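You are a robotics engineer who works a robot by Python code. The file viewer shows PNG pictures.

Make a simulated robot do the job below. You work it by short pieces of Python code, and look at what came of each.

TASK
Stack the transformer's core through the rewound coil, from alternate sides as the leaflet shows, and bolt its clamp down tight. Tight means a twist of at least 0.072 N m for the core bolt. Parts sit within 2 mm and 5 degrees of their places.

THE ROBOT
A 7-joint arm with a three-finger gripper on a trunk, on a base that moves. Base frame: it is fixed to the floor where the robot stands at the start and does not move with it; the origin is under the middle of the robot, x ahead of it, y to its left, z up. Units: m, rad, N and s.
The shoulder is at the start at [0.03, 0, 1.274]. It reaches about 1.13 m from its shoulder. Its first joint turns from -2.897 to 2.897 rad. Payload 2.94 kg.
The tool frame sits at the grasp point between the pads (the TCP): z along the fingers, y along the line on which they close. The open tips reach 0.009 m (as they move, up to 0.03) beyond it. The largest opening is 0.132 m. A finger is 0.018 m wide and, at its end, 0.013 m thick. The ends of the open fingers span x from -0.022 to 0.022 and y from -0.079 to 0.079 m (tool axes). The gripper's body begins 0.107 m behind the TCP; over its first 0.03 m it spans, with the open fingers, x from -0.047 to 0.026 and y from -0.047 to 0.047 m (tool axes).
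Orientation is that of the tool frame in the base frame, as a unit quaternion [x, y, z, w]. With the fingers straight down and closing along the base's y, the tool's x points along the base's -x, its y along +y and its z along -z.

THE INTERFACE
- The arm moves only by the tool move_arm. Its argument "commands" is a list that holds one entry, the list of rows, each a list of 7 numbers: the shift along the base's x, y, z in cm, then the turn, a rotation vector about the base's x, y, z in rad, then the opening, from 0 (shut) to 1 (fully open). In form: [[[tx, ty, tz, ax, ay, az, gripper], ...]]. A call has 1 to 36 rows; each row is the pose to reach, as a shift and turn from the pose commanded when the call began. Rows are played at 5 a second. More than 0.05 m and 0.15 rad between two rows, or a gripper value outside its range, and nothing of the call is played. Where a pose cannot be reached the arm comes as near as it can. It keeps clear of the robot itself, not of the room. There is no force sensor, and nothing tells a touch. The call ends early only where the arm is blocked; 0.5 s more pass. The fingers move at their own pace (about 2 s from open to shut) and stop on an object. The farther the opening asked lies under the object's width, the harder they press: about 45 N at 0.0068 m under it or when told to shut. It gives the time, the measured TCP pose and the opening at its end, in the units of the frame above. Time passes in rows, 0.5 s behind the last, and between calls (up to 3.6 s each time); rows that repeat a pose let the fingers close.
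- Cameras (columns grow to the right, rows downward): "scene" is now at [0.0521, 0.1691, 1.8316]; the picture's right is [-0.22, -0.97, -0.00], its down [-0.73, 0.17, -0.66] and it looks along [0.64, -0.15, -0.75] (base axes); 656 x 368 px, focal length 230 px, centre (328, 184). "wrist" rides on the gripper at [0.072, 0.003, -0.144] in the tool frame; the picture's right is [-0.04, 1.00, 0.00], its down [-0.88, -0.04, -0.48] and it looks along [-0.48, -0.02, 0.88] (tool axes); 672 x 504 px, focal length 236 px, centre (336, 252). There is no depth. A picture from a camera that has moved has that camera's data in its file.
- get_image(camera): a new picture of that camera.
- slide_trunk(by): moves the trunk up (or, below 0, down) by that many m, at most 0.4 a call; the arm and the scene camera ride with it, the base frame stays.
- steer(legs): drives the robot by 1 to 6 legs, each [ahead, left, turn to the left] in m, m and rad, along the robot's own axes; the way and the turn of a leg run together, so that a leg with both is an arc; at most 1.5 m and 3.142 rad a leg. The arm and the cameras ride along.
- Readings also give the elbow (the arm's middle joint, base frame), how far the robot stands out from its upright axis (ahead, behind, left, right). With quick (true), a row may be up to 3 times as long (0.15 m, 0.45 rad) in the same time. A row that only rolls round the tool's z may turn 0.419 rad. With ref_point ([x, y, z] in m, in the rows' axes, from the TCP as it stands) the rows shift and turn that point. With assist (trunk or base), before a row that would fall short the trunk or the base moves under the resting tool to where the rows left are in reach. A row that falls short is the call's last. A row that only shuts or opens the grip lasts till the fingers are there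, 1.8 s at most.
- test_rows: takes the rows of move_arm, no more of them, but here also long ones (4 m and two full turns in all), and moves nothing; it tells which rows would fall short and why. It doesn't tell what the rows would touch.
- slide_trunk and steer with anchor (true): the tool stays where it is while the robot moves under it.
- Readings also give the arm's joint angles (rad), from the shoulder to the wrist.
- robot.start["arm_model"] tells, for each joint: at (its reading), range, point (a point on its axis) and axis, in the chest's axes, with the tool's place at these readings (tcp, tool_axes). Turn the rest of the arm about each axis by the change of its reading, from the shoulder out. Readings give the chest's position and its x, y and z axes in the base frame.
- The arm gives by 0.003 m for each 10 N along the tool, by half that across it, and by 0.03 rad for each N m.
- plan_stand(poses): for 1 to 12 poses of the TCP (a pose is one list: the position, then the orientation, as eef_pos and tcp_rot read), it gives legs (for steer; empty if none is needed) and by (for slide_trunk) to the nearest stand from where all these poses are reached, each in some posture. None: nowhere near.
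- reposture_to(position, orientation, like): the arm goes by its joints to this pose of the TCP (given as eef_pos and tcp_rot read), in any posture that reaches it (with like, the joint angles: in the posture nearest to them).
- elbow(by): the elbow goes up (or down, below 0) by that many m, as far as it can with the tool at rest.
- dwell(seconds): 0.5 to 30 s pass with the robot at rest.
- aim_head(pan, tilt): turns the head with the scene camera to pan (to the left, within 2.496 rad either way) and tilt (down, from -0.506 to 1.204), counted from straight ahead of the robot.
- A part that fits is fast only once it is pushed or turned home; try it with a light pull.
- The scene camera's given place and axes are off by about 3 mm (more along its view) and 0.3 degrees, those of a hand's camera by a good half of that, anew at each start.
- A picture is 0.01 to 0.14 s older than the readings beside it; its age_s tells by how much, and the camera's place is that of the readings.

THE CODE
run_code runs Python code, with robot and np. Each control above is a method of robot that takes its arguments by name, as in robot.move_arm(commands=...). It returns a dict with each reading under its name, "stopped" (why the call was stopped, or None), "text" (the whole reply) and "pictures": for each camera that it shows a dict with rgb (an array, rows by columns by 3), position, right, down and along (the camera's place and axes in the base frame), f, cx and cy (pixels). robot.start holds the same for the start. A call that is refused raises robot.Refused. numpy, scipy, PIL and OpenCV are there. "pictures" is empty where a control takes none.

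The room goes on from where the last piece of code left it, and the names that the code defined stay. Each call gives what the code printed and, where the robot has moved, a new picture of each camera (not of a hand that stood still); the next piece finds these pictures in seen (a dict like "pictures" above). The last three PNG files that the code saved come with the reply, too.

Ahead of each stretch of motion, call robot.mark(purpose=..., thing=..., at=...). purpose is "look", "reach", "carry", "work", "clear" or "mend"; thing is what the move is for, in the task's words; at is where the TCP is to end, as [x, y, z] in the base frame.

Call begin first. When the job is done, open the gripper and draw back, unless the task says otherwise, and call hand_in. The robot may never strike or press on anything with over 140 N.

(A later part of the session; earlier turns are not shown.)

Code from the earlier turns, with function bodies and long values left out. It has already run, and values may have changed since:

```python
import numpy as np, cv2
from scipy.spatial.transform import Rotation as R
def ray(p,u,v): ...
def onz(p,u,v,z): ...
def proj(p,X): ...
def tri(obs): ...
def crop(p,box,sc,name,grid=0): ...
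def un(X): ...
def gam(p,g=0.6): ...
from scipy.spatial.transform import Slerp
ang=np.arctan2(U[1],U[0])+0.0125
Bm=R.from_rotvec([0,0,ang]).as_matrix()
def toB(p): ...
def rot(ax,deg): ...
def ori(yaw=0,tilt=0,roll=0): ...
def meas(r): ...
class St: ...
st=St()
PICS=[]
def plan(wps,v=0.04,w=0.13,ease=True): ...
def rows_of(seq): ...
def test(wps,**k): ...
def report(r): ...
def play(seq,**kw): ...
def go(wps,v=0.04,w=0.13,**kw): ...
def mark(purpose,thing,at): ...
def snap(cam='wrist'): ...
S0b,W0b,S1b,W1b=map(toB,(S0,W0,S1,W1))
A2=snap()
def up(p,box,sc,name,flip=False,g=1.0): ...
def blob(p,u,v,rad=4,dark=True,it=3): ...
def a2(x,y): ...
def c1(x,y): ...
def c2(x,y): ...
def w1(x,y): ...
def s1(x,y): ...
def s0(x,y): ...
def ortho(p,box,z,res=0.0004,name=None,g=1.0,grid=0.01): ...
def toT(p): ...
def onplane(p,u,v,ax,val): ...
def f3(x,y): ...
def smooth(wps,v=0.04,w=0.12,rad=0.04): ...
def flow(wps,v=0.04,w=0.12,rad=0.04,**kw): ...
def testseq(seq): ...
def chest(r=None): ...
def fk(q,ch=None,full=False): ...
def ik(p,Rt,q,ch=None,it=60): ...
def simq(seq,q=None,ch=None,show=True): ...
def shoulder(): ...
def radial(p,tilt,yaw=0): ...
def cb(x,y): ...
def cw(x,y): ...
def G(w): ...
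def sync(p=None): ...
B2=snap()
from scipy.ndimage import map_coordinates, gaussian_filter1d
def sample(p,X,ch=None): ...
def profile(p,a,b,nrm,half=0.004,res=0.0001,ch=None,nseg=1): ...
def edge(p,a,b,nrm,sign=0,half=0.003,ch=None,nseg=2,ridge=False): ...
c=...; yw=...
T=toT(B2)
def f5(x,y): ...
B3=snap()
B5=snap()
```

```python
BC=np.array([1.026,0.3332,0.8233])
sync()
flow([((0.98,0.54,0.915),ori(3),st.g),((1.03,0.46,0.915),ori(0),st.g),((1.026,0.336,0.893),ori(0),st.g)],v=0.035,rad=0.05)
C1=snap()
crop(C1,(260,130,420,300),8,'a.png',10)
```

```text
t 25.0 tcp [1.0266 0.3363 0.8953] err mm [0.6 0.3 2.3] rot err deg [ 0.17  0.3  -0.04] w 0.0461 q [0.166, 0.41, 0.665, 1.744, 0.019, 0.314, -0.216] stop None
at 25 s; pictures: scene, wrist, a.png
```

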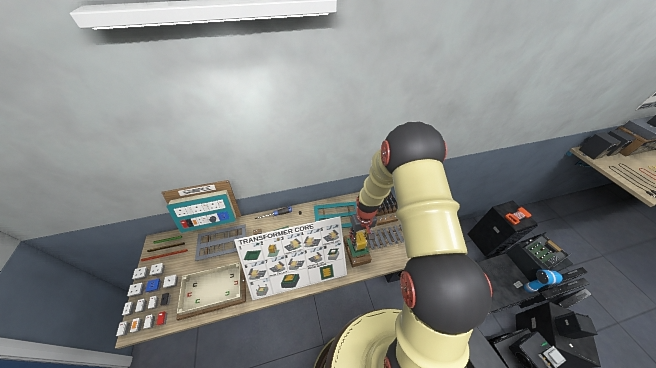

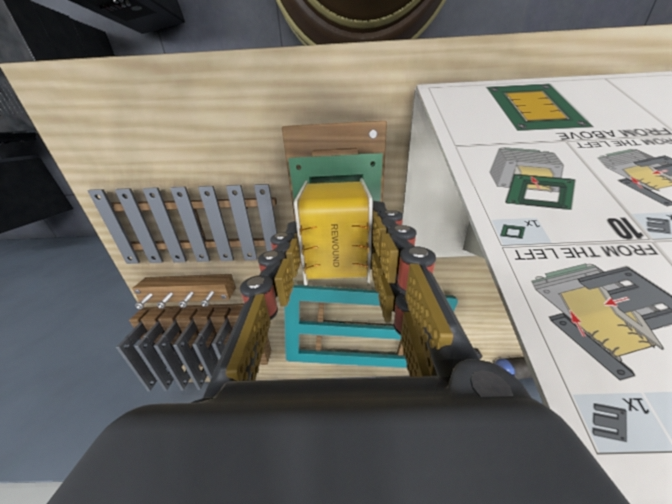

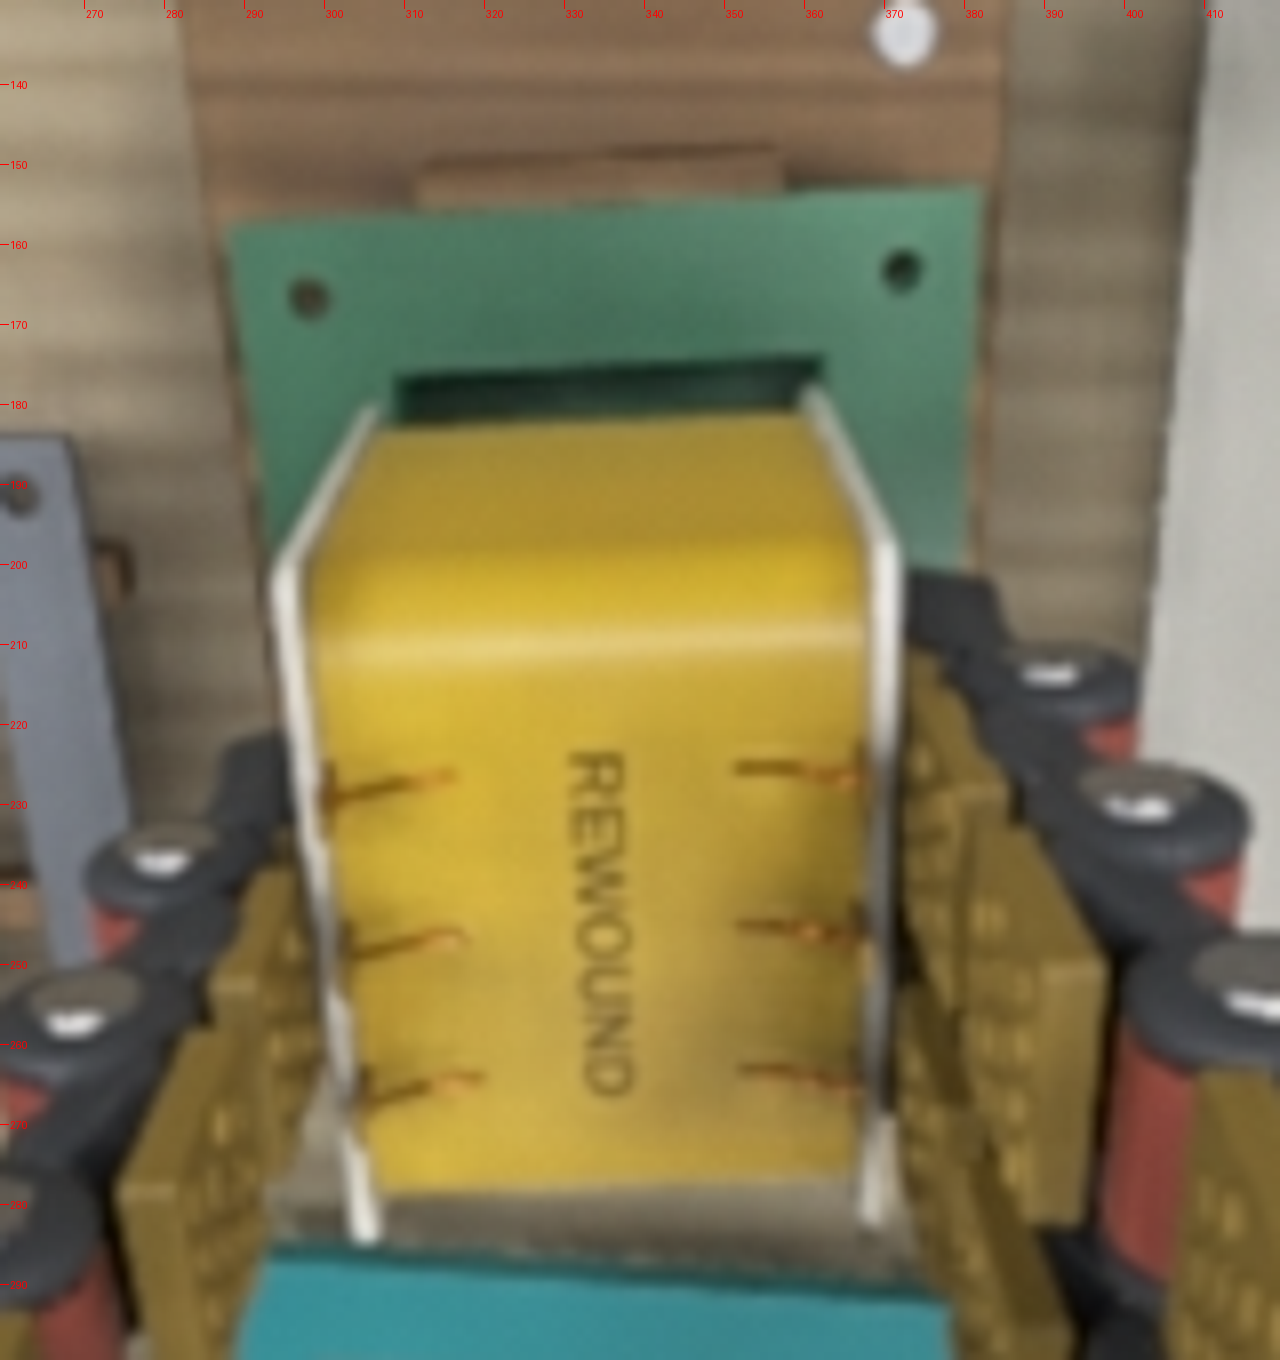

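```python
def c8(x,y): return (260+x/8-.5,130+y/8-.5)
P=C1
h1=onz(P,*blob(P,*c8(309,297),5),BC[2]);h2=onz(P,*blob(P,*c8(902,272),5),BC[2]);print(h1,h2,np.linalg.norm(h1-h2))
print('pocket front',onz(P,*c8(394,375),BC[2]),onz(P,*c8(826,353),BC[2]))
zt=P['tcp'][2]+0.0049
print('top',[onz(P,*c8(*q),zt) for q in [(287,565),(885,541),(365,1243),(873,1224)]])
print('bot',[onz(P,*c8(*q),zt-0.0635) for q in [(375,405),(811,387)]])
c=np.array([1.027,0.3345,zt]);ex,ey=np.eye(3)[:2]
for sx in (-1,1):
    print(edge(P,c+sx*0.0228*ex-0.028*ey,c+sx*0.0228*ex+0.028*ey,ex,1,ch=(0,0,1),nseg=6,ridge=True)*1000)
print('base front',edge(P,BC+[-.035,-.048,0],BC+[.035,-.048,0],ey,1,ch=(-1,1,0),nseg=6)*1000)
print('pocket front',edge(P,BC+[-.02,-.031,0],BC+[.02,-.031,0],ey,-1,nseg=4)*1000)
print('base L',edge(P,BC+[-.04,-.045,0],BC+[-.04,-.015,0],ex,1,ch=(-1,1,0),nseg=2)*1000,'R',edge(P,BC+[.04,-.045,0],BC+[.04,-.015,0],ex,-1,ch=(-1,1,0),nseg=2)*1000)
up(C1,(490,230,672,460),5,'a.png',True)
```

```text
[1.0577 0.2945 0.8233] [0.9933 0.2943 0.8233] 0.06446755178452751
pocket front [1.0493 0.3029 0.8233] [1.0014 0.3026 0.8233]
top [array([1.0497, 0.3017, 0.9002]), array([1.005 , 0.3019, 0.9002]), array([1.0505, 0.3645, 0.9002]), array([1.0044, 0.3645, 0.9002])]
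bot [array([1.05  , 0.3033, 0.8367]), array([1.0044, 0.3035, 0.8367])]
[0.4 0.4 0.5 0.5 0.5 0.1]
[0.5 0.7 0.5 0.6 0.9 0.7]
base front [0.8 1.  1.1 1.2 1.1 1.2]
pocket front [0.6 0.6 0.7 0.7]
base L [-0.9 -0.7] R [-0.3 -0.5]
at 25 s; pictures: a.png
```

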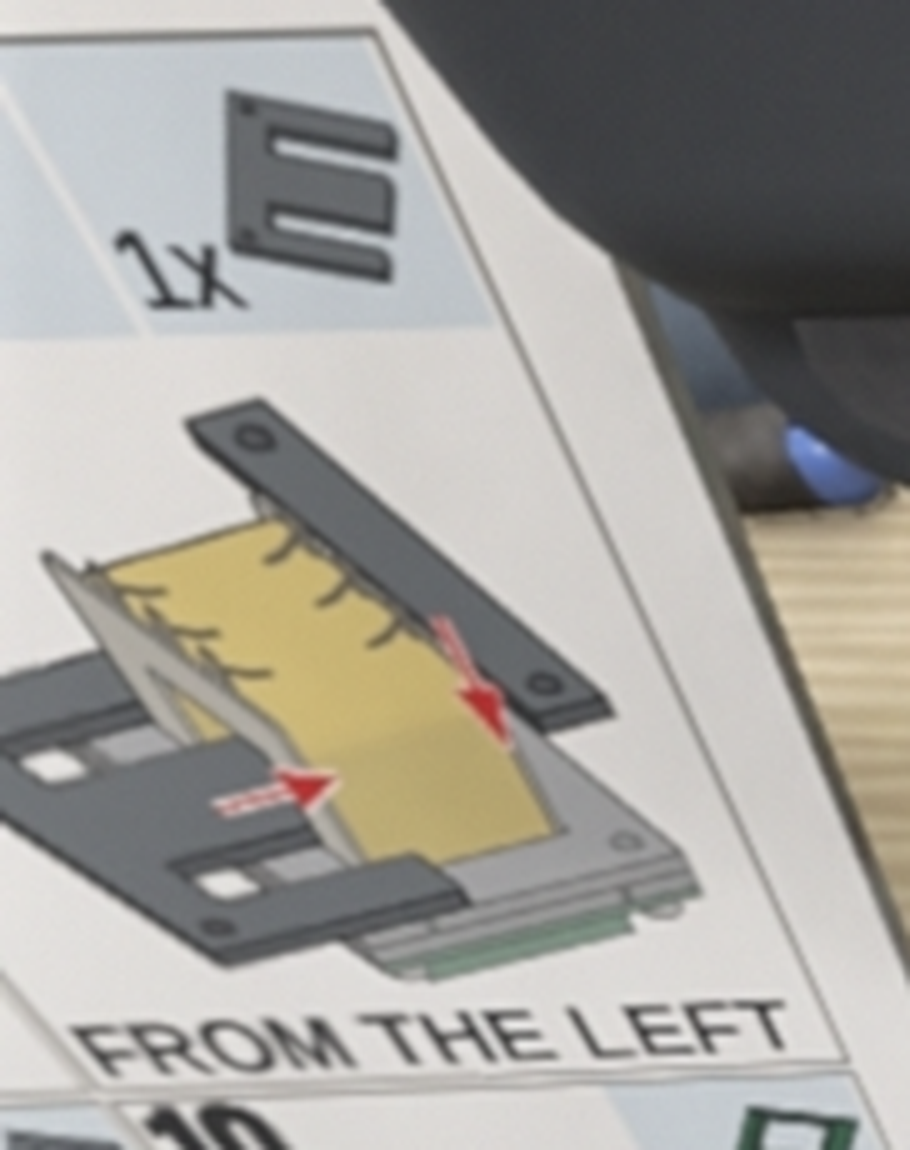

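```python
def rel(d,dR=None,g=None,v=0.01,w=0.1):
    return go([(st.p+np.array(d,float),st.R if dR is None else dR@st.R,g)],v=v,w=w)
rel([-0.002,0,-0.0115],rot('y',-0.3)@rot('x',-0.17))
P=C2=snap()
def coilcheck(P):
    h1=onz(P,*blob(P,*proj(P,BC+[.032,-.039,0]),5),BC[2]);h2=onz(P,*blob(P,*proj(P,BC+[-.032,-.039,0]),5),BC[2]);print('holes',h1,h2,(h1+h2)/2,np.linalg.norm(h1-h2))
    zt=P['tcp'][2]+0.0049
    c=np.array([1.0255,0.3345,zt])
    for sx in (-1,1):
        print('top',edge(P,c+sx*0.0228*ex-0.028*ey,c+sx*0.0228*ex+0.028*ey,ex,1,ch=(0,0,1),nseg=6,ridge=True)*1000,
         'front',edge(P,c+sx*0.0228*ex-0.031*ey-[0,0,.005],c+sx*0.0228*ex-0.031*ey-[0,0,.058],ex,1,ch=(0,0,1),nseg=4,ridge=True)*1000)
coilcheck(P)
crop(P,(280,150,400,220),12,'a.png',10)
```

```text
t 25.9 tcp [1.0257 0.3358 0.8841] err mm [ 1.7 -0.2  2.6] rot err deg [ 0.26 -0.01 -0.04] w 0.0461 q [0.157, 0.431, 0.672, 1.731, -0.01, 0.3, -0.178] stop None
holes [1.0583 0.2945 0.8233] [0.9936 0.2942 0.8233] [1.026  0.2944 0.8233] 0.06467065630868747
top [ 0.3  0.2  0.3  0.2  0.3 -0.1] front [0.3 0.5 0.7 0.7]
top [0.8 1.  0.9 1.  1.  1. ] front [0.7 0.8 0.9 1. ]
at 26 s; pictures: scene, wrist, a.png
```

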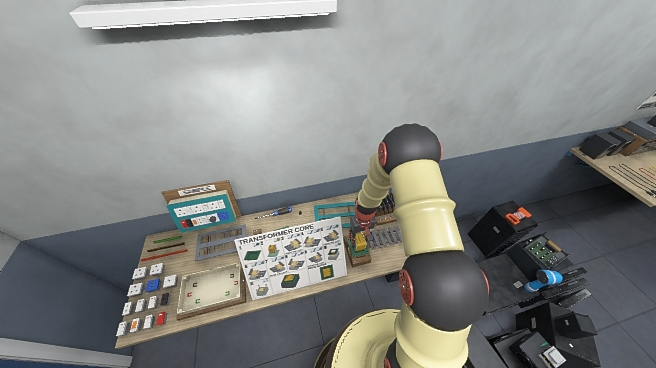

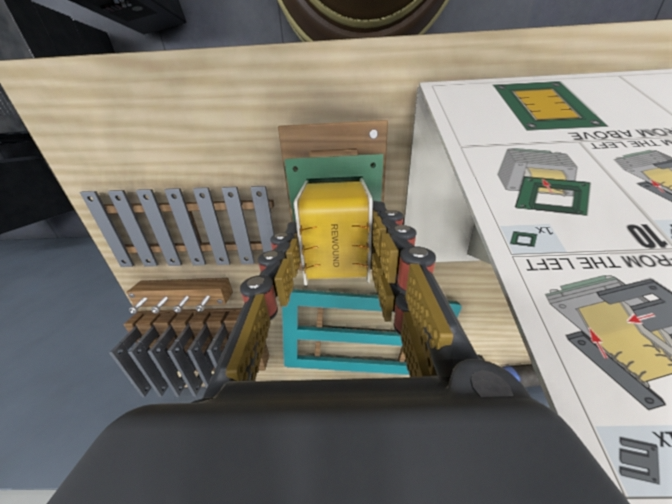

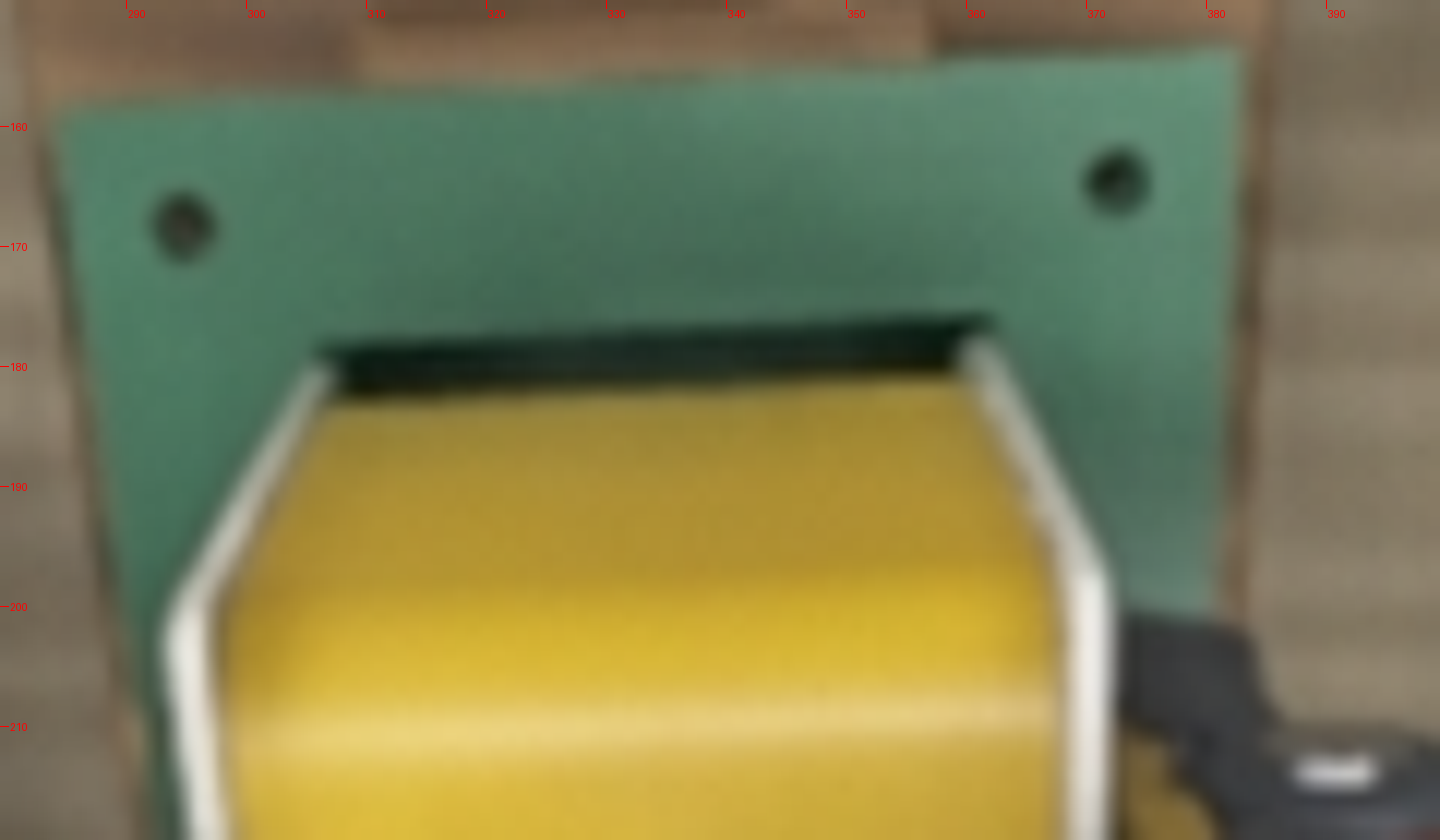

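```python
z0=P['position'][2]
rel([-0.0002,0,-0.007],v=0.004)
P=snap();print(P['position'][2]-z0)
if P['position'][2]-z0<-0.0055:
    rel([0,0,-0.0105],v=0.004);P=snap();print(P['position'][2]-z0)
coilcheck(P)
crop(P,(280,150,400,220),12,'a.png',10)
```

```text
t 27.2 tcp [1.0251 0.3357 0.8773] err mm [ 1.3 -0.3  2.8] rot err deg [0.11 0.2  0.12] w 0.0461 q [0.159, 0.447, 0.677, 1.719, -0.003, 0.291, -0.19] stop None
-0.009600000000000053
t 28.2 tcp [1.0264 0.3369 0.8669] err mm [2.6 0.9 2.9] rot err deg [ 0.11  0.2  -0.04] w 0.0461 q [0.157, 0.469, 0.682, 1.703, -0.01, 0.279, -0.178] stop None
-0.019300000000000095
holes [1.0579 0.294  0.8233] [0.9934 0.294  0.8233] [1.0257 0.294  0.8233] 0.06444400911654395
top [0.6 0.6 0.7 0.7 0.7 0.6] front [ 0.4  0.5  0.5 -3. ]
top [0.5 0.7 0.5 0.6 0.7 0.6] front [0.7 0.8 0.9 3. ]
at 28 s; pictures: scene, wrist, a.png
```

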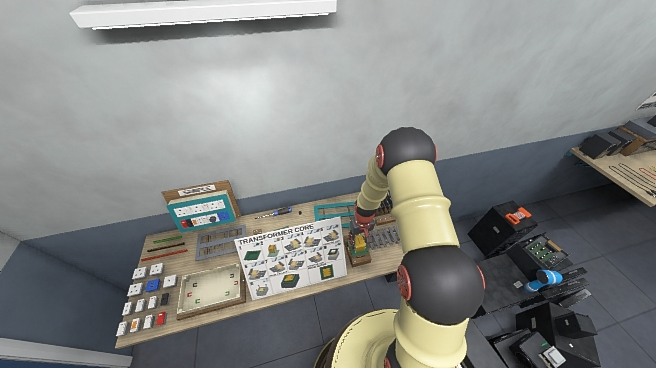

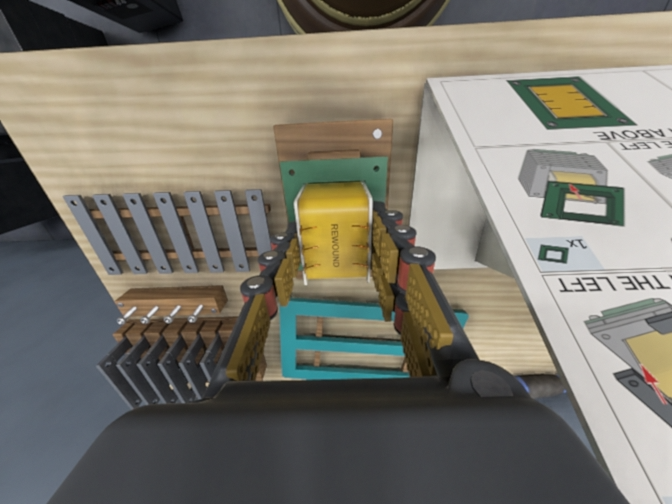

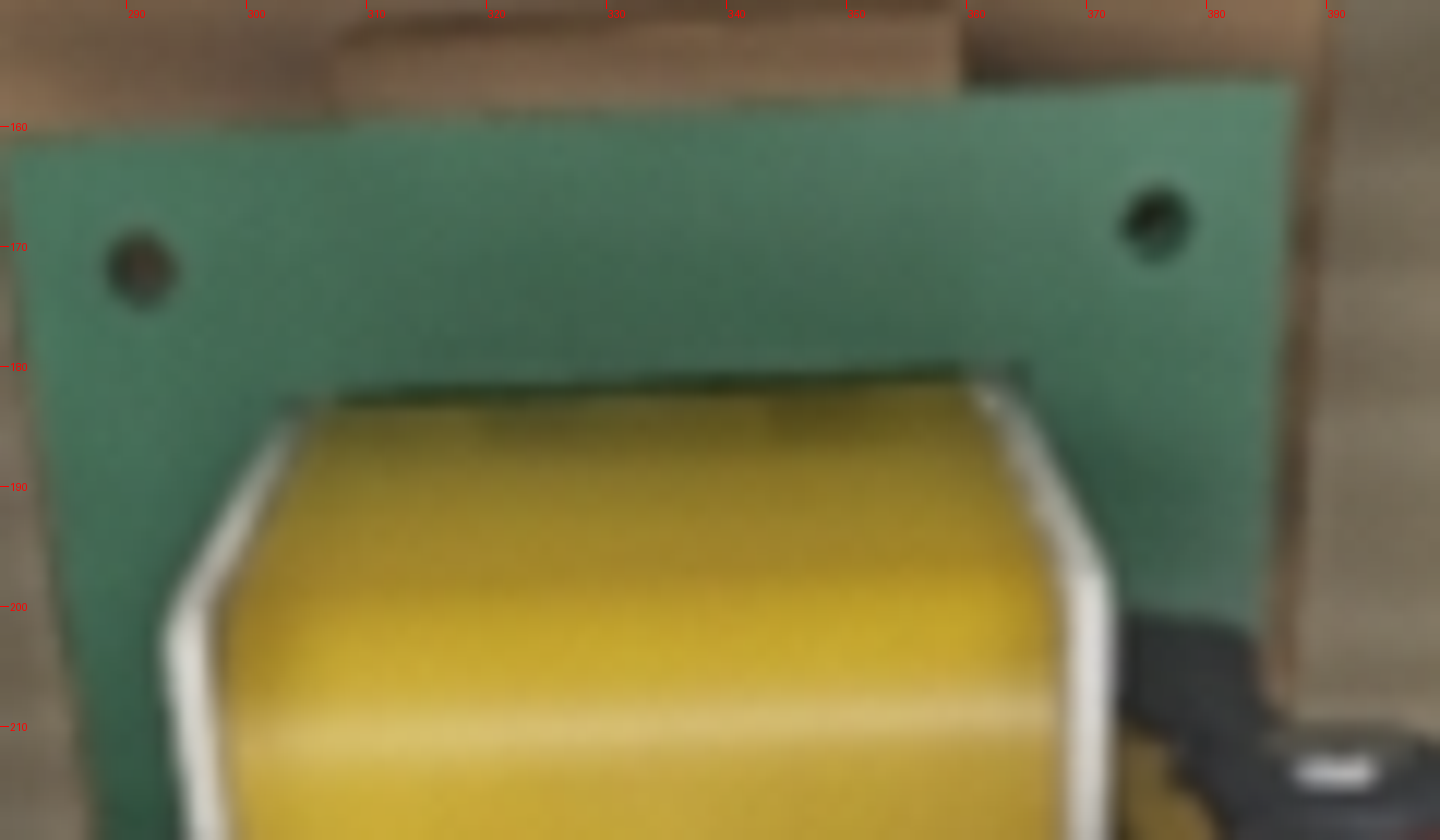

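```python
from scipy.optimize import least_squares
HOLES=[BC+[a*.032,b*.04,0] for a,b in [(1,-1),(-1,-1),(1,1),(-1,1)]]
def refine(P,pts,rad=5,dark=True):
    uv=[blob(P,*proj(P,X),rad,dark) for X in pts]
    def f(x):
        Q=dict(P);Q['position']=P['position']+x
        return (proj(Q,np.array(pts))-uv).ravel()
    sres=least_squares(f,np.zeros(3),x_scale=1e-3)
    Q=dict(P);Q['position']=P['position']+sres.x
    return Q,sres.x*1000,sres.fun
for Pq in PICS[-4:]:
    Q,d,f=refine(Pq,HOLES[:2]);print(Q['position'],d,f,Q['position']-Pq['tcp'])
mark("work","coil",(1.026,0.336,0.866))
rel([0,0,-0.0025],v=0.004);P=snap()
Q,d,f=refine(P,HOLES[:2]);print(Q['position'],d,f,Q['position']-P['tcp'])
```

```text
[1.0248 0.261  1.038 ] [ 0.5213 -0.9303 -1.5974] [-0.0042 -0.092   0.0042  0.0915] [-0.0019 -0.0753  0.1427]
[1.0215 0.2621 1.028 ] [ 0.0896 -0.8323 -2.1687] [-0.0069 -0.1593  0.0069  0.158 ] [-0.0042 -0.0737  0.1439]
[1.0224 0.2625 1.0196] [-0.3858 -0.7236 -1.0391] [-0.0015 -0.0341  0.0015  0.0338] [-0.0027 -0.0732  0.1423]
[1.0223 0.2626 1.0096] [ 0.3525 -0.6079 -1.2515] [-0.0011 -0.0231  0.001   0.0229] [-0.0041 -0.0743  0.1427]
t 28.5 tcp [1.0265 0.3369 0.8668] err mm [2.7 0.9 5.3] rot err deg [ 0.01  0.25 -0.04] w 0.0461 q [0.157, 0.471, 0.682, 1.702, -0.005, 0.281, -0.185] stop None
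[1.0223 0.263  1.0095] [-0.5551 -0.6358 -1.5857] [-0.0032 -0.0725  0.0032  0.0719] [-0.0042 -0.074   0.1427]
at 29 s; pictures: scene, wrist
```

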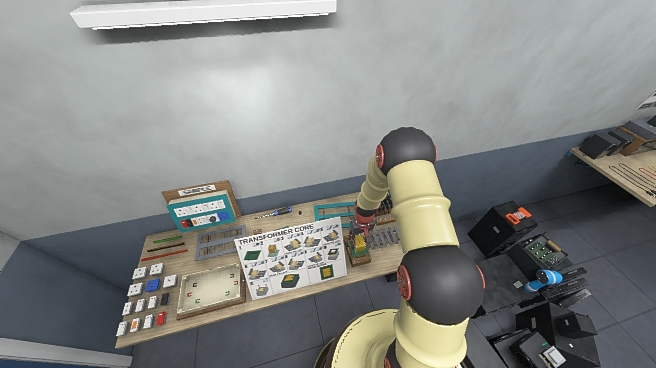

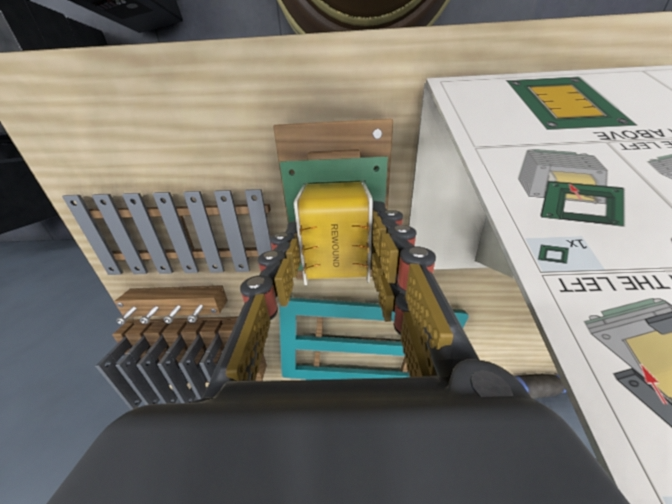

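```python
CT=0.8718
RH=rot('y',90)@ori(-90)     # tool pointing -u, camera on top
print(RH, ori(-90))
cp,cR=chest()
def chest_at(u,n,dz,dyaw=0): return (np.array([u,n,cp[2]+dz]),rot('z',dyaw)@cR)
qn=np.array(st.r['joint angles'])
def chain(poses,ch,q):
    out=[];p,Rr=fk(q,ch)
    for p1,R1 in poses:
        rv=R.from_matrix(R1@Rr.T).as_rotvec()
        for t in np.linspace(0,1,12)[1:]:
            q,e=ik(p+(np.array(p1)-p)*t,R.from_rotvec(rv*t).as_matrix()@Rr,q,ch)
        p,Rr=np.array(p1),R1;out.append((q.round(2),round(e,4)))
    return out
poses=[((1.334,0.549,0.90),RH),((1.334,0.549,0.812),RH),((1.26,0.549,0.812),RH),((1.10,0.35,0.95),ori(-90)),((1.0,0.333,0.846),ori(-90)),((1.05,0.333,0.846),ori(90)),((1.29,0.364,0.79),ori(90)),((0.69,0.51,0.80),ori(0))]
for u,n,dz in [(1.17,-0.03,-0.05),(1.17,-0.03,-0.15),(1.17,-0.06,-0.10),(1.17,-0.10,-0.15)]:
    print(u,n,dz)
    for x in chain(poses,chest_at(u,n,dz),qn): print('  ',x)
sc=snap('scene');crop(sc,(320,180,420,280),10,'a.png',10)
crop(sc,(290,280,500,368),6,'b.png',10)
```

```text
[[-0. -0. -1.]
 [-0.  1.  0.]
 [ 1.  0. -0.]] [[-1. -0.  0.]
 [-0.  1.  0.]
 [ 0.  0. -1.]]
1.17 -0.03 -0.05
   (array([0.63, 1.35, 0.24, 0.97, 0.99, 1.92, 0.48]), np.float64(0.0))
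   (array([0.63, 1.6 , 0.18, 0.76, 1.  , 1.93, 0.5 ]), np.float64(0.0))
   (array([0.54, 1.48, 0.27, 0.92, 1.05, 1.82, 0.4 ]), np.float64(0.0))
   (array([-0.22,  0.32,  0.19,  2.37,  0.01,  0.25,  1.76]), np.float64(0.0))
   (array([-0.5 ,  0.56,  0.29,  2.24,  0.02,  0.05,  2.01]), np.float64(0.0))
   (array([-0.37,  0.43,  0.5 ,  2.17,  0.03,  0.05, -1.26]), np.float64(0.0))
   (array([ 0.29,  0.44,  0.74,  1.89,  0.04,  0.07, -1.93]), np.float64(0.0))
   (array([-0.78,  0.99,  0.3 ,  1.18,  0.  ,  0.67,  0.75]), np.float64(0.0))
1.17 -0.03 -0.15
   (array([0.63, 1.14, 0.26, 1.13, 1.  , 1.94, 0.51]), np.float64(0.0))
   (array([0.63, 1.32, 0.25, 0.99, 0.99, 1.92, 0.48]), np.float64(0.0))
   (array([0.54, 1.22, 0.32, 1.12, 1.05, 1.82, 0.4 ]), np.float64(0.0))
   (array([-0.22,  0.01,  0.29,  2.29,  0.  ,  0.56,  1.76]), np.float64(0.0))
   (array([-0.5 ,  0.21,  0.42,  2.21,  0.  ,  0.31,  2.03]), np.float64(0.0))
   (array([-0.37,  0.18,  0.43,  2.25,  0.  ,  0.28, -1.24]), np.float64(0.0))
   (array([ 0.29,  0.33,  0.48,  2.12,  0.01,  0.2 , -1.9 ]), np.float64(0.0))
   (array([-0.78,  0.87,  0.18,  1.32,  0.  ,  0.76,  0.75]), np.float64(0.0))
1.17 -0.06 -0.1
   (array([0.61, 1.3 , 0.21, 0.97, 1.04, 1.95, 0.55]), np.float64(0.0))
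   (array([0.61, 1.53, 0.17, 0.79, 1.04, 1.95, 0.56]), np.float64(0.0))
   (array([0.52, 1.4 , 0.26, 0.95, 1.08, 1.84, 0.46]), np.float64(0.0))
   (array([-0.21,  0.16,  0.3 ,  2.23,  0.  ,  0.45,  1.74]), np.float64(0.0))
   (array([-0.46,  0.38,  0.41,  2.13,  0.  ,  0.23,  2.  ]), np.float64(0.0))
   (array([-0.34,  0.35,  0.43,  2.16,  0.01,  0.2 , -1.26]), np.float64(0.0))
   (array([ 0.26,  0.5 ,  0.47,  2.03,  0.02,  0.15, -1.88]), np.float64(0.0))
   (array([-0.75,  1.01,  0.14,  1.23,  0.  ,  0.75,  0.72]), np.float64(0.0))
1.17 -0.1 -0.15
   (array([0.58, 1.29, 0.16, 0.92, 1.11, 1.98, 0.67]), np.float64(0.0))
   (array([0.57, 1.5 , 0.12, 0.75, 1.11, 1.98, 0.66]), np.float64(0.0))
   (array([0.49, 1.37, 0.21, 0.93, 1.14, 1.87, 0.56]), np.float64(0.0))
   (array([-0.19,  0.11,  0.31,  2.1 ,  0.  ,  0.62,  1.73]), np.float64(0.0))
   (array([-0.42,  0.29,  0.41,  2.04,  0.  ,  0.4 ,  1.96]), np.float64(0.0))
   (array([-0.32,  0.26,  0.42,  2.07,  0.  ,  0.38, -1.29]), np.float64(0.0))
   (array([ 0.24,  0.41,  0.46,  1.96,  0.01,  0.31, -1.85]), np.float64(0.0))
   (array([-0.72,  1.  ,  0.14,  1.12,  0.  ,  0.89,  0.69]), np.float64(0.0))
at 29 s; pictures: a.png, b.png
```

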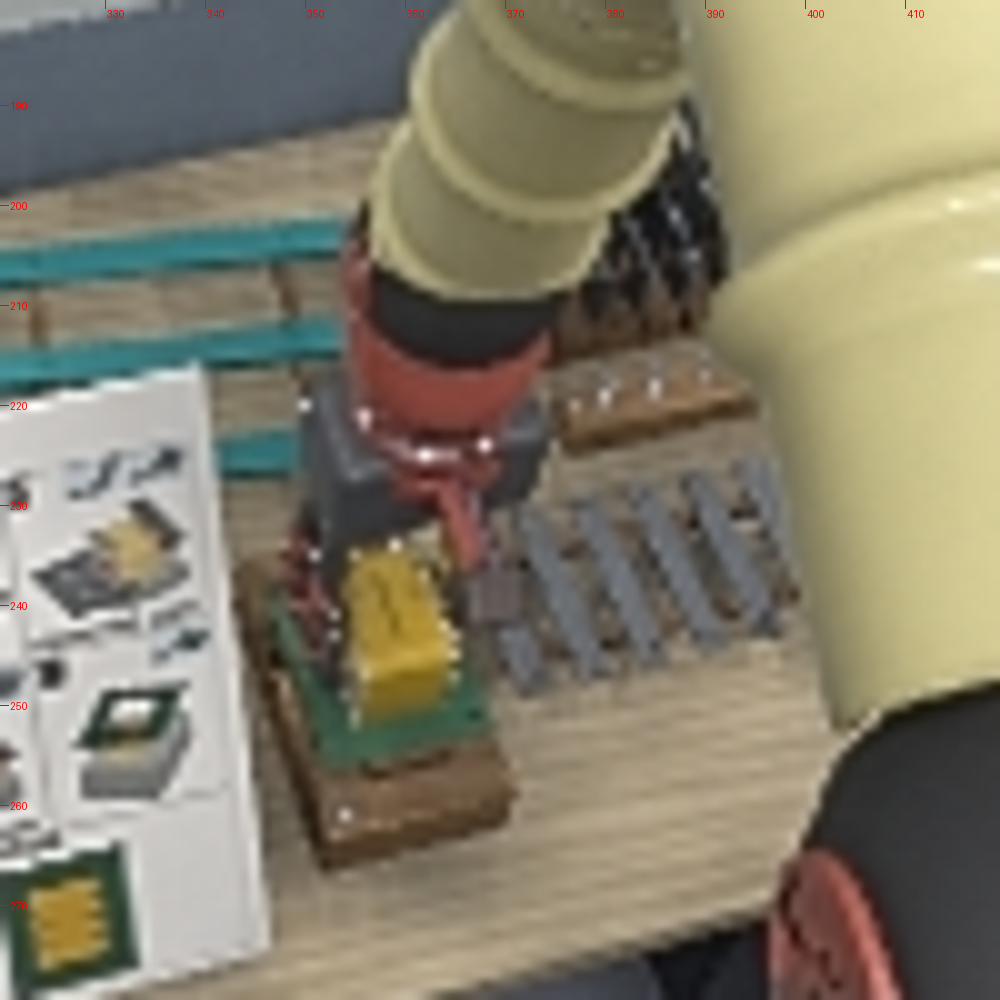

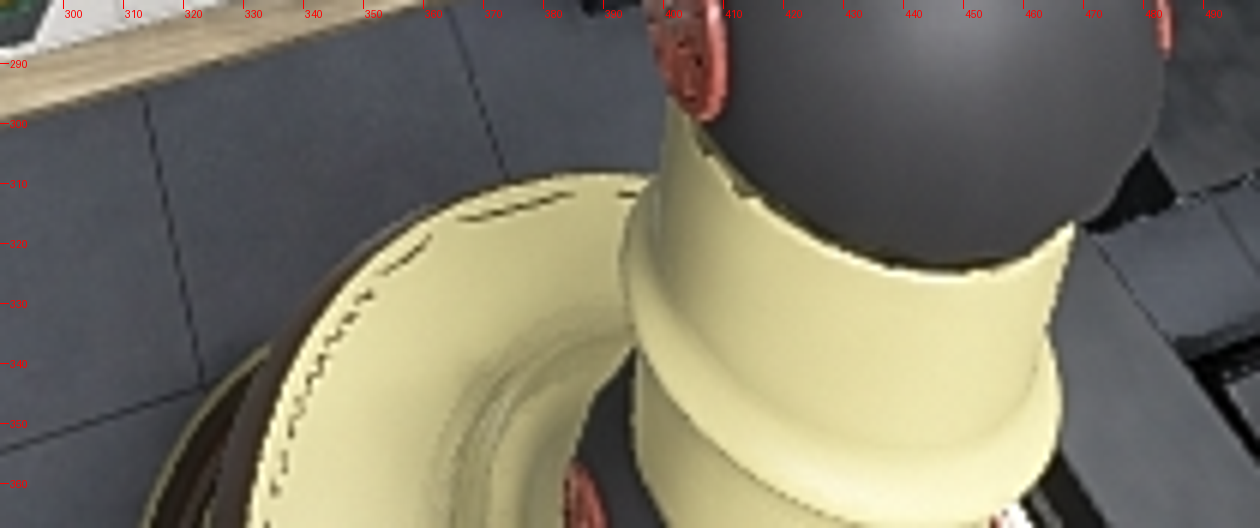

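```python
sc=PICS[-1]
print('disc',onz(sc,385,308,1.05),onz(sc,331,360,1.05))
mark("clear","coil",(1.06,0.35,1.12))
p0=st.p.copy()
seq=[(p0+[0,0,0.003],st.R,G(0.075))]*2
play(seq+[x for x in [(p0+[0,0,0.02],st.R,G(0.075)),(p0+[0,0,0.05],st.R,G(0.09)),(p0+[0.005,0,0.085],st.R,G(0.11))]]+[(p0+[0.005+0.04*t,0.01*t,0.085+0.17*t],ori(-50*t),G(0.112)) for t in np.linspace(0,1,8)[1:]])
D1=snap()
crop(D1,(200,60,480,260),5,'a.png',10)
```

```text
disc [0.9772 0.0173 1.05  ] [ 0.7841 -0.0625  1.05  ]
t 32.0 tcp [1.0701 0.3462 1.1186] err mm [1.3 0.2 2.1] rot err deg [0.51 0.09 0.12] w 0.1124 q [0.244, 0.11, 0.459, 1.808, 0.007, 0.752, 0.59] stop None
at 32 s; pictures: scene, wrist, a.png
```

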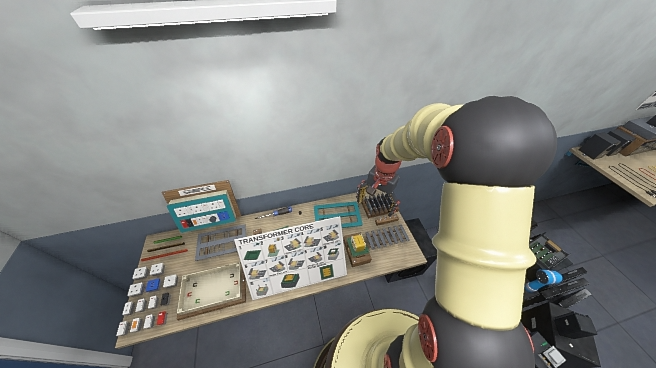

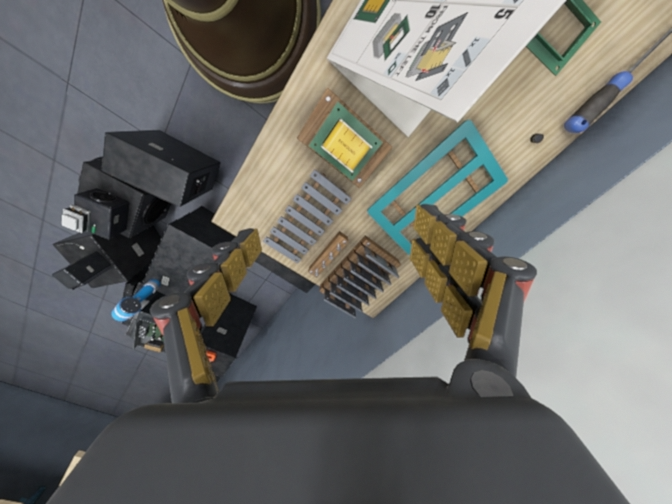

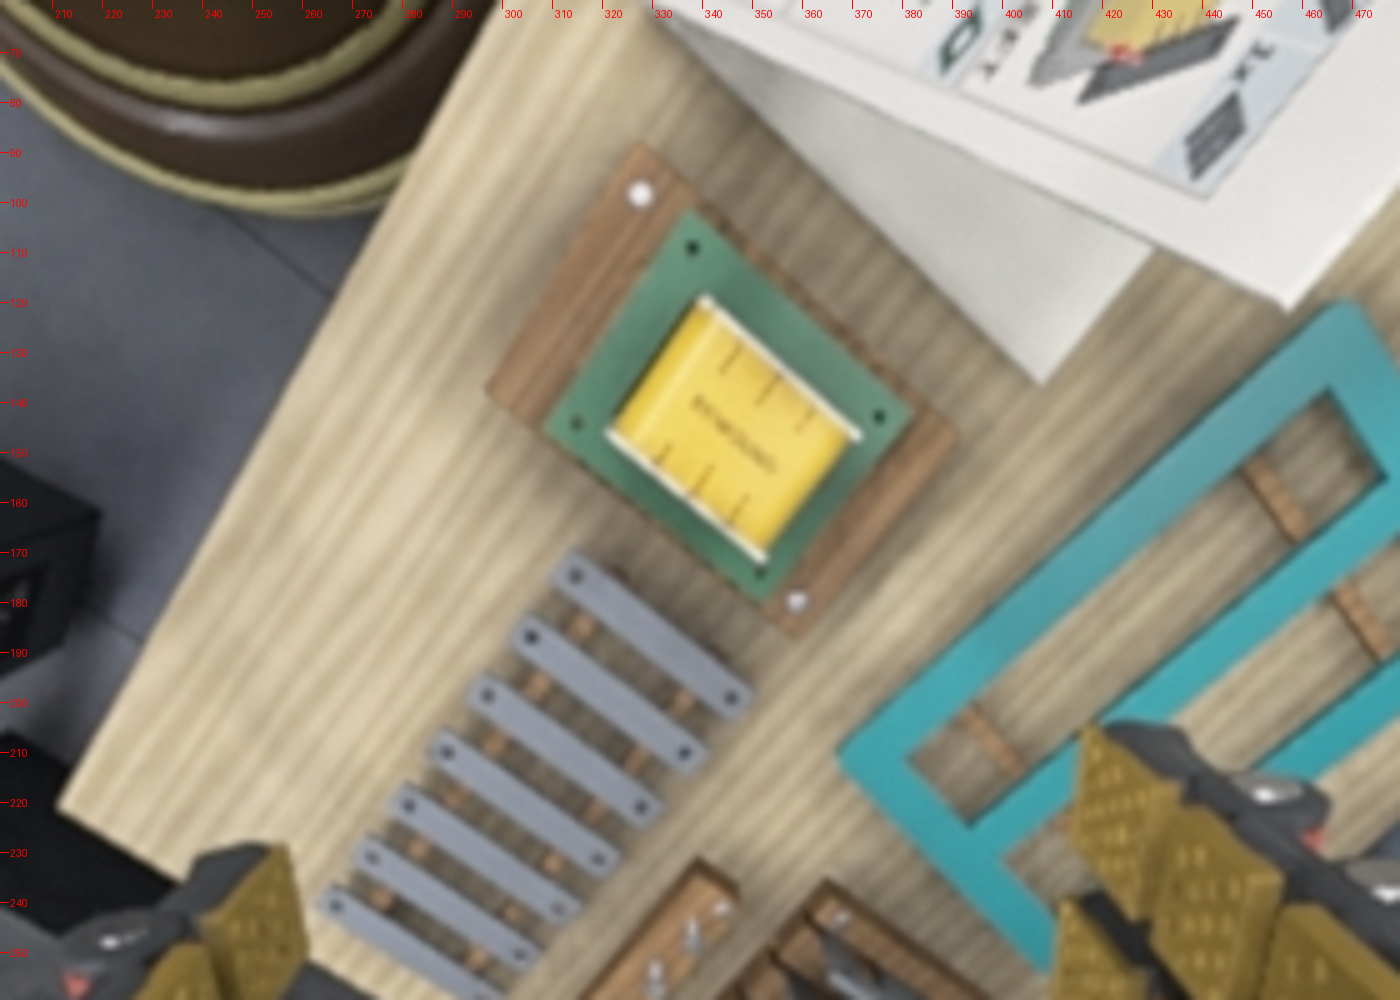

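```python
def basepose():
    x,y,h=st.r['robot x, y, heading']; return (Bm.T@np.array([x,y,0]))[:2],h-ang
def drive(u,n,**k):
    b,h=basepose(); d=np.array([u,n])-b
    r=robot.steer(legs=[[float(d@[np.cos(h),np.sin(h)]),float(d@[-np.sin(h),np.cos(h)]),0.0]],**k); st.r=r; sync(); print(r['text']); print(basepose(),st.p)
def trunk(by,**k):
    r=robot.slide_trunk(by=by,**k); st.r=r; sync(); print(r['stopped'],r['trunk travel left (down, up)'],st.p)
print('leaflet corner',tri([(D1,457,121.5),(A2,138,346)]))
mark("reach","E lamination",(1.334,0.549,0.812))
drive(1.16,-0.05)
trunk(-0.16)
D2=snap()
crop(D2,(160,40,520,300),4,'a.png',20)
```

```text
leaflet corner (array([0.9467, 0.3848, 1.0258]), [array([-0.6,  0.1]), array([0.4, 0.2])])
time_s: 34.0
eef_pos: [1.3415, -0.2961, 1.1206]
tcp_rot: [-0.068, 0.998, 0.001, 0.003]
width: 0.1124
joint angles: [0.241, 0.108, 0.457, 1.808, -0.002, 0.757, 0.599]
elbow: [1.1042, -0.5156, 1.6593]
trunk travel left (down, up): [-0.334, 0.206]
robot x, y, heading: [0.9533, -0.6608, 0.976]
stands out: [0.588, 0.294, 0.277, 0.27]
chest position: [0.9558, -0.655, 1.2686]
chest axes: [[0.5612, 0.8277, -0.0029], [-0.8277, 0.5612, -0.0018], [0.0001, 0.0034, 1.0]]
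head pan, tilt: [-0.227, 0.848]
(array([ 1.1589, -0.0487]), np.float64(1.5401268456645059)) [1.292  0.467  1.1206]
None [-0.174, 0.366] [1.2945 0.4679 0.9595]
at 36 s; pictures: scene, wrist, a.png
```

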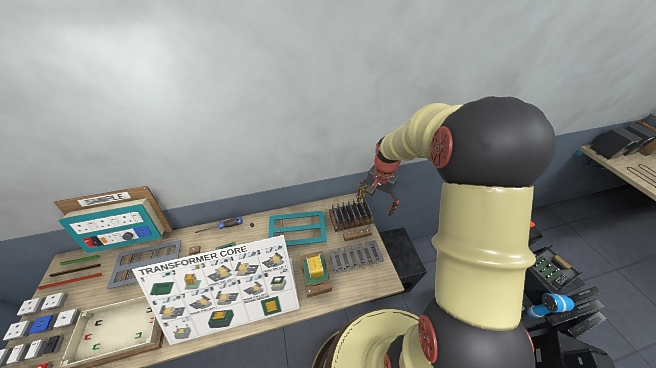

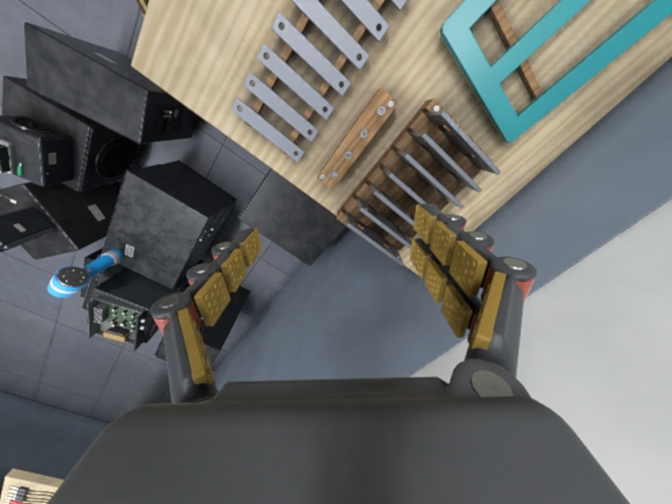

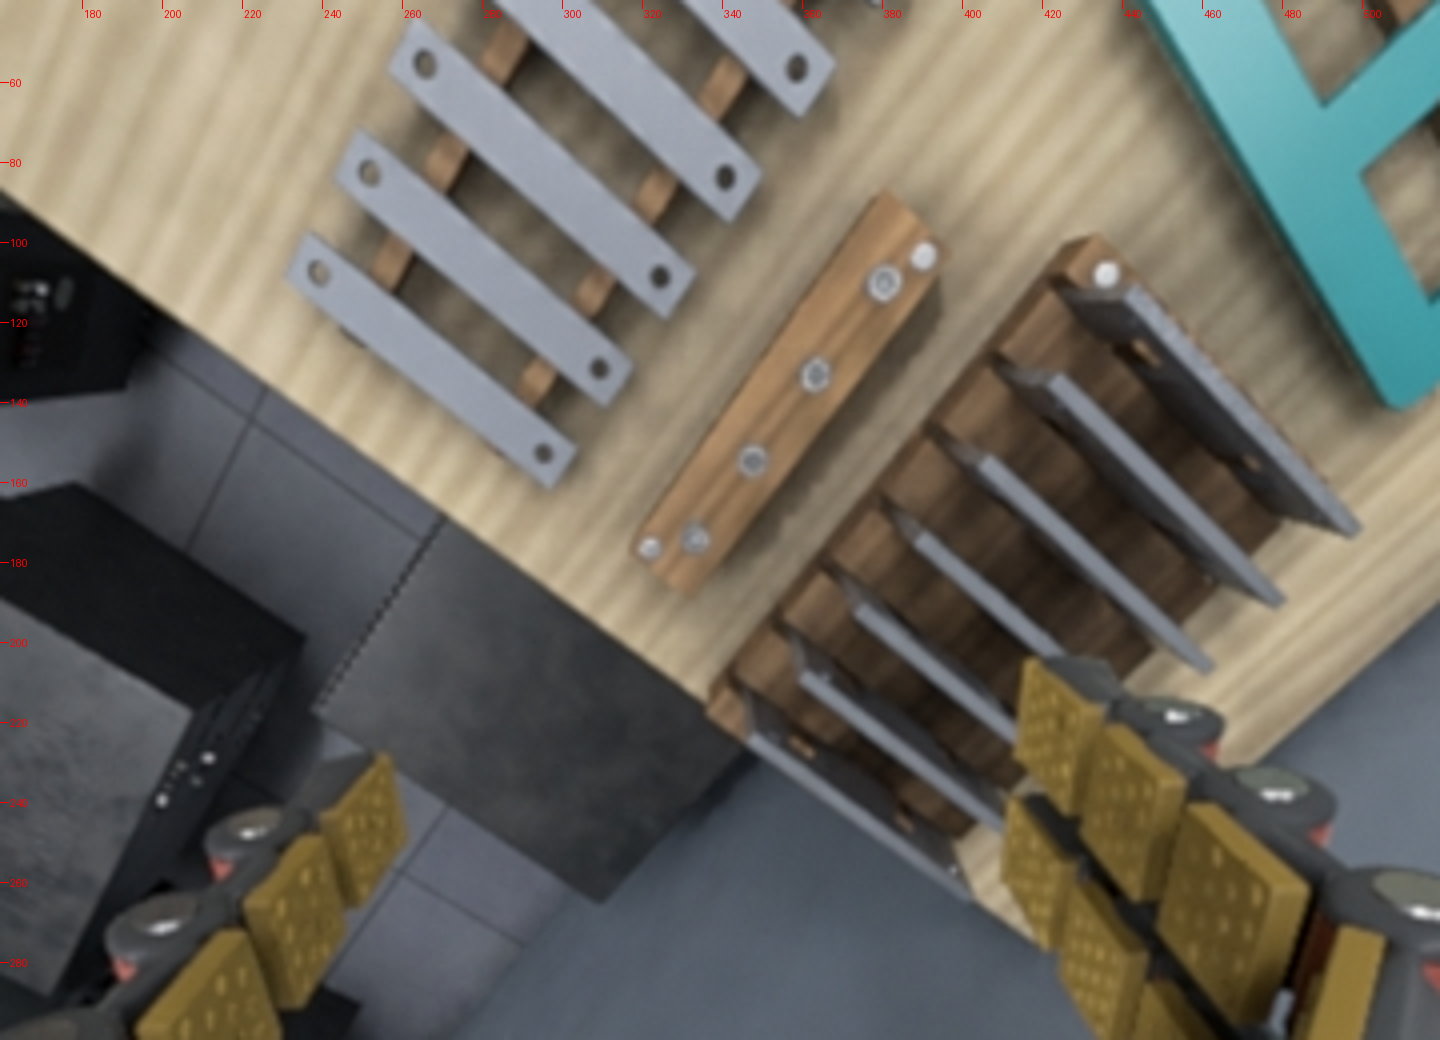

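```python
def d4(x,y): return (160+x/4-.5,40+y/4-.5)
for q in [(884,283),(816,375),(753,461),(695,539)]: print('bolt',onz(D2,*d4(*q),0.8065))
for q in [(797,68),(725,177),(660,276),(599,368),(543,453),(425,63),(370,172),(318,272)]: print('I',onz(D2,*blob(D2,*d4(*q),5),0.7735))
ortho(D2,(1.14,0.42,1.35,0.62),0.829,0.00018,'a.png')
for k in range(7):
    u=1.166+0.025*k
    a,b=[u,0.505,0.829],[u,0.54,0.829]
    l=edge(D2,a,b,ex,1,half=0.006,ch=(0,0,1));r_=edge(D2,a,b,ex,-1,half=0.006,ch=(0,0,1))
    print(k+1,(u+(l+r_)/2),(r_-l)*1000)
print('speaker top',tri([(D2,*d4(313,712)),(W1b,243,199)]))
```

```text
bolt [1.198  0.4544 0.8065]
bolt [1.2259 0.4544 0.8065]
bolt [1.2541 0.4546 0.8065]
bolt [1.2818 0.4545 0.8065]
I [1.1712 0.4049 0.7735]
I [1.2023 0.4046 0.7735]
I [1.2333 0.4042 0.7735]
I [1.2644 0.4037 0.7735]
I [1.2955 0.4033 0.7735]
I [1.2324 0.3238 0.7735]
I [1.2635 0.3234 0.7735]
I [1.2948 0.3229 0.7735]
1 [1.1646 1.1646] [4.3 4.4]
2 [1.1896 1.1895] [4.8 5. ]
3 [1.2147 1.2146] [5. 5.]
4 [1.2398 1.2396] [5.  5.5]
5 [1.2648 1.265 ] [5.2 5.3]
6 [1.29 1.29] [5.  5.3]
7 [1.3151 1.3149] [5. 5.]
speaker top (array([1.6477, 0.3367, 0.3699]), [array([-0., -0.]), array([-0.,  0.])])
at 36 s; pictures: a.png
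```

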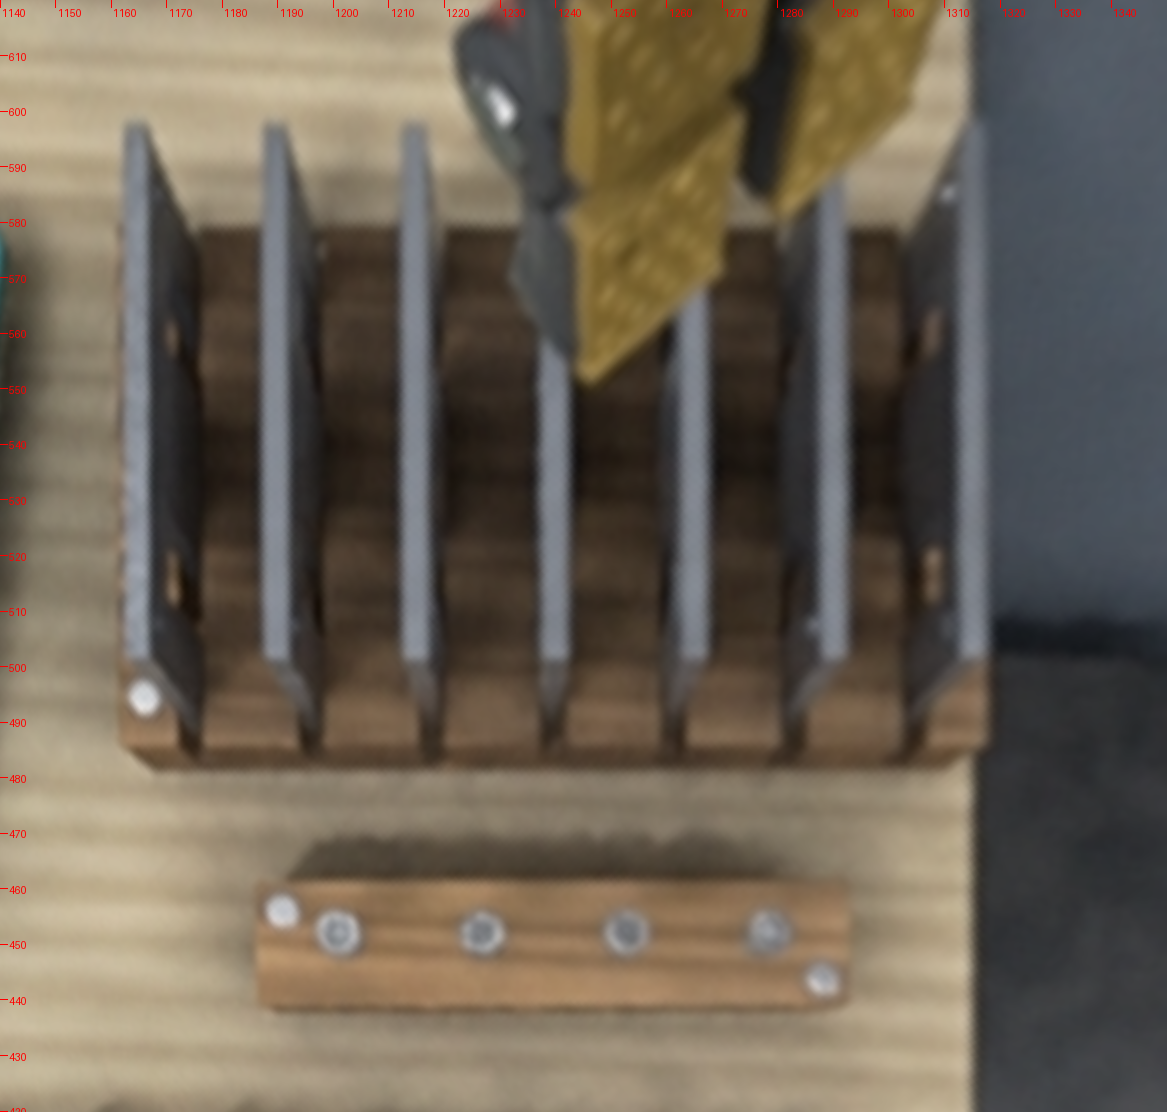

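```python
Rm=Slerp([0,1],R.from_matrix([st.R,RH]))(0.75).as_matrix()
seq=smooth([((1.355,0.545,0.87),Rm,G(0.110)),((1.352,0.5495,0.812),RH,G(0.106))],v=0.03,w=0.125)
simq(seq[::3])
if testseq(seq):
    play(seq);E1=snap()
    crop(E1,(216,130,456,330),6,'a.png',10)
```

```text
[1.3   0.475 0.951] [0.3  0.19 0.45 1.73 0.12 0.84 0.5 ] 
[1.318 0.497 0.925] [0.43 0.43 0.41 1.52 0.37 1.12 0.34] 
[1.335 0.519 0.9  ] [0.53 0.7  0.36 1.3  0.55 1.42 0.33] 
[1.351 0.54  0.873] [0.6  0.99 0.3  1.09 0.72 1.7  0.4 ] 
[1.353 0.548 0.829] [0.64 1.27 0.26 0.92 0.93 1.91 0.5 ] 
every row is in reach
t 40.4 tcp [1.3534 0.553  0.811 ] err mm [ 1.4  3.5 -1. ] rot err deg [-0.02  0.08  0.14] w 0.1066 q [0.649, 1.335, 0.253, 0.892, 0.998, 1.967, 0.536] stop None
at 40 s; pictures: scene, wrist, a.png
```

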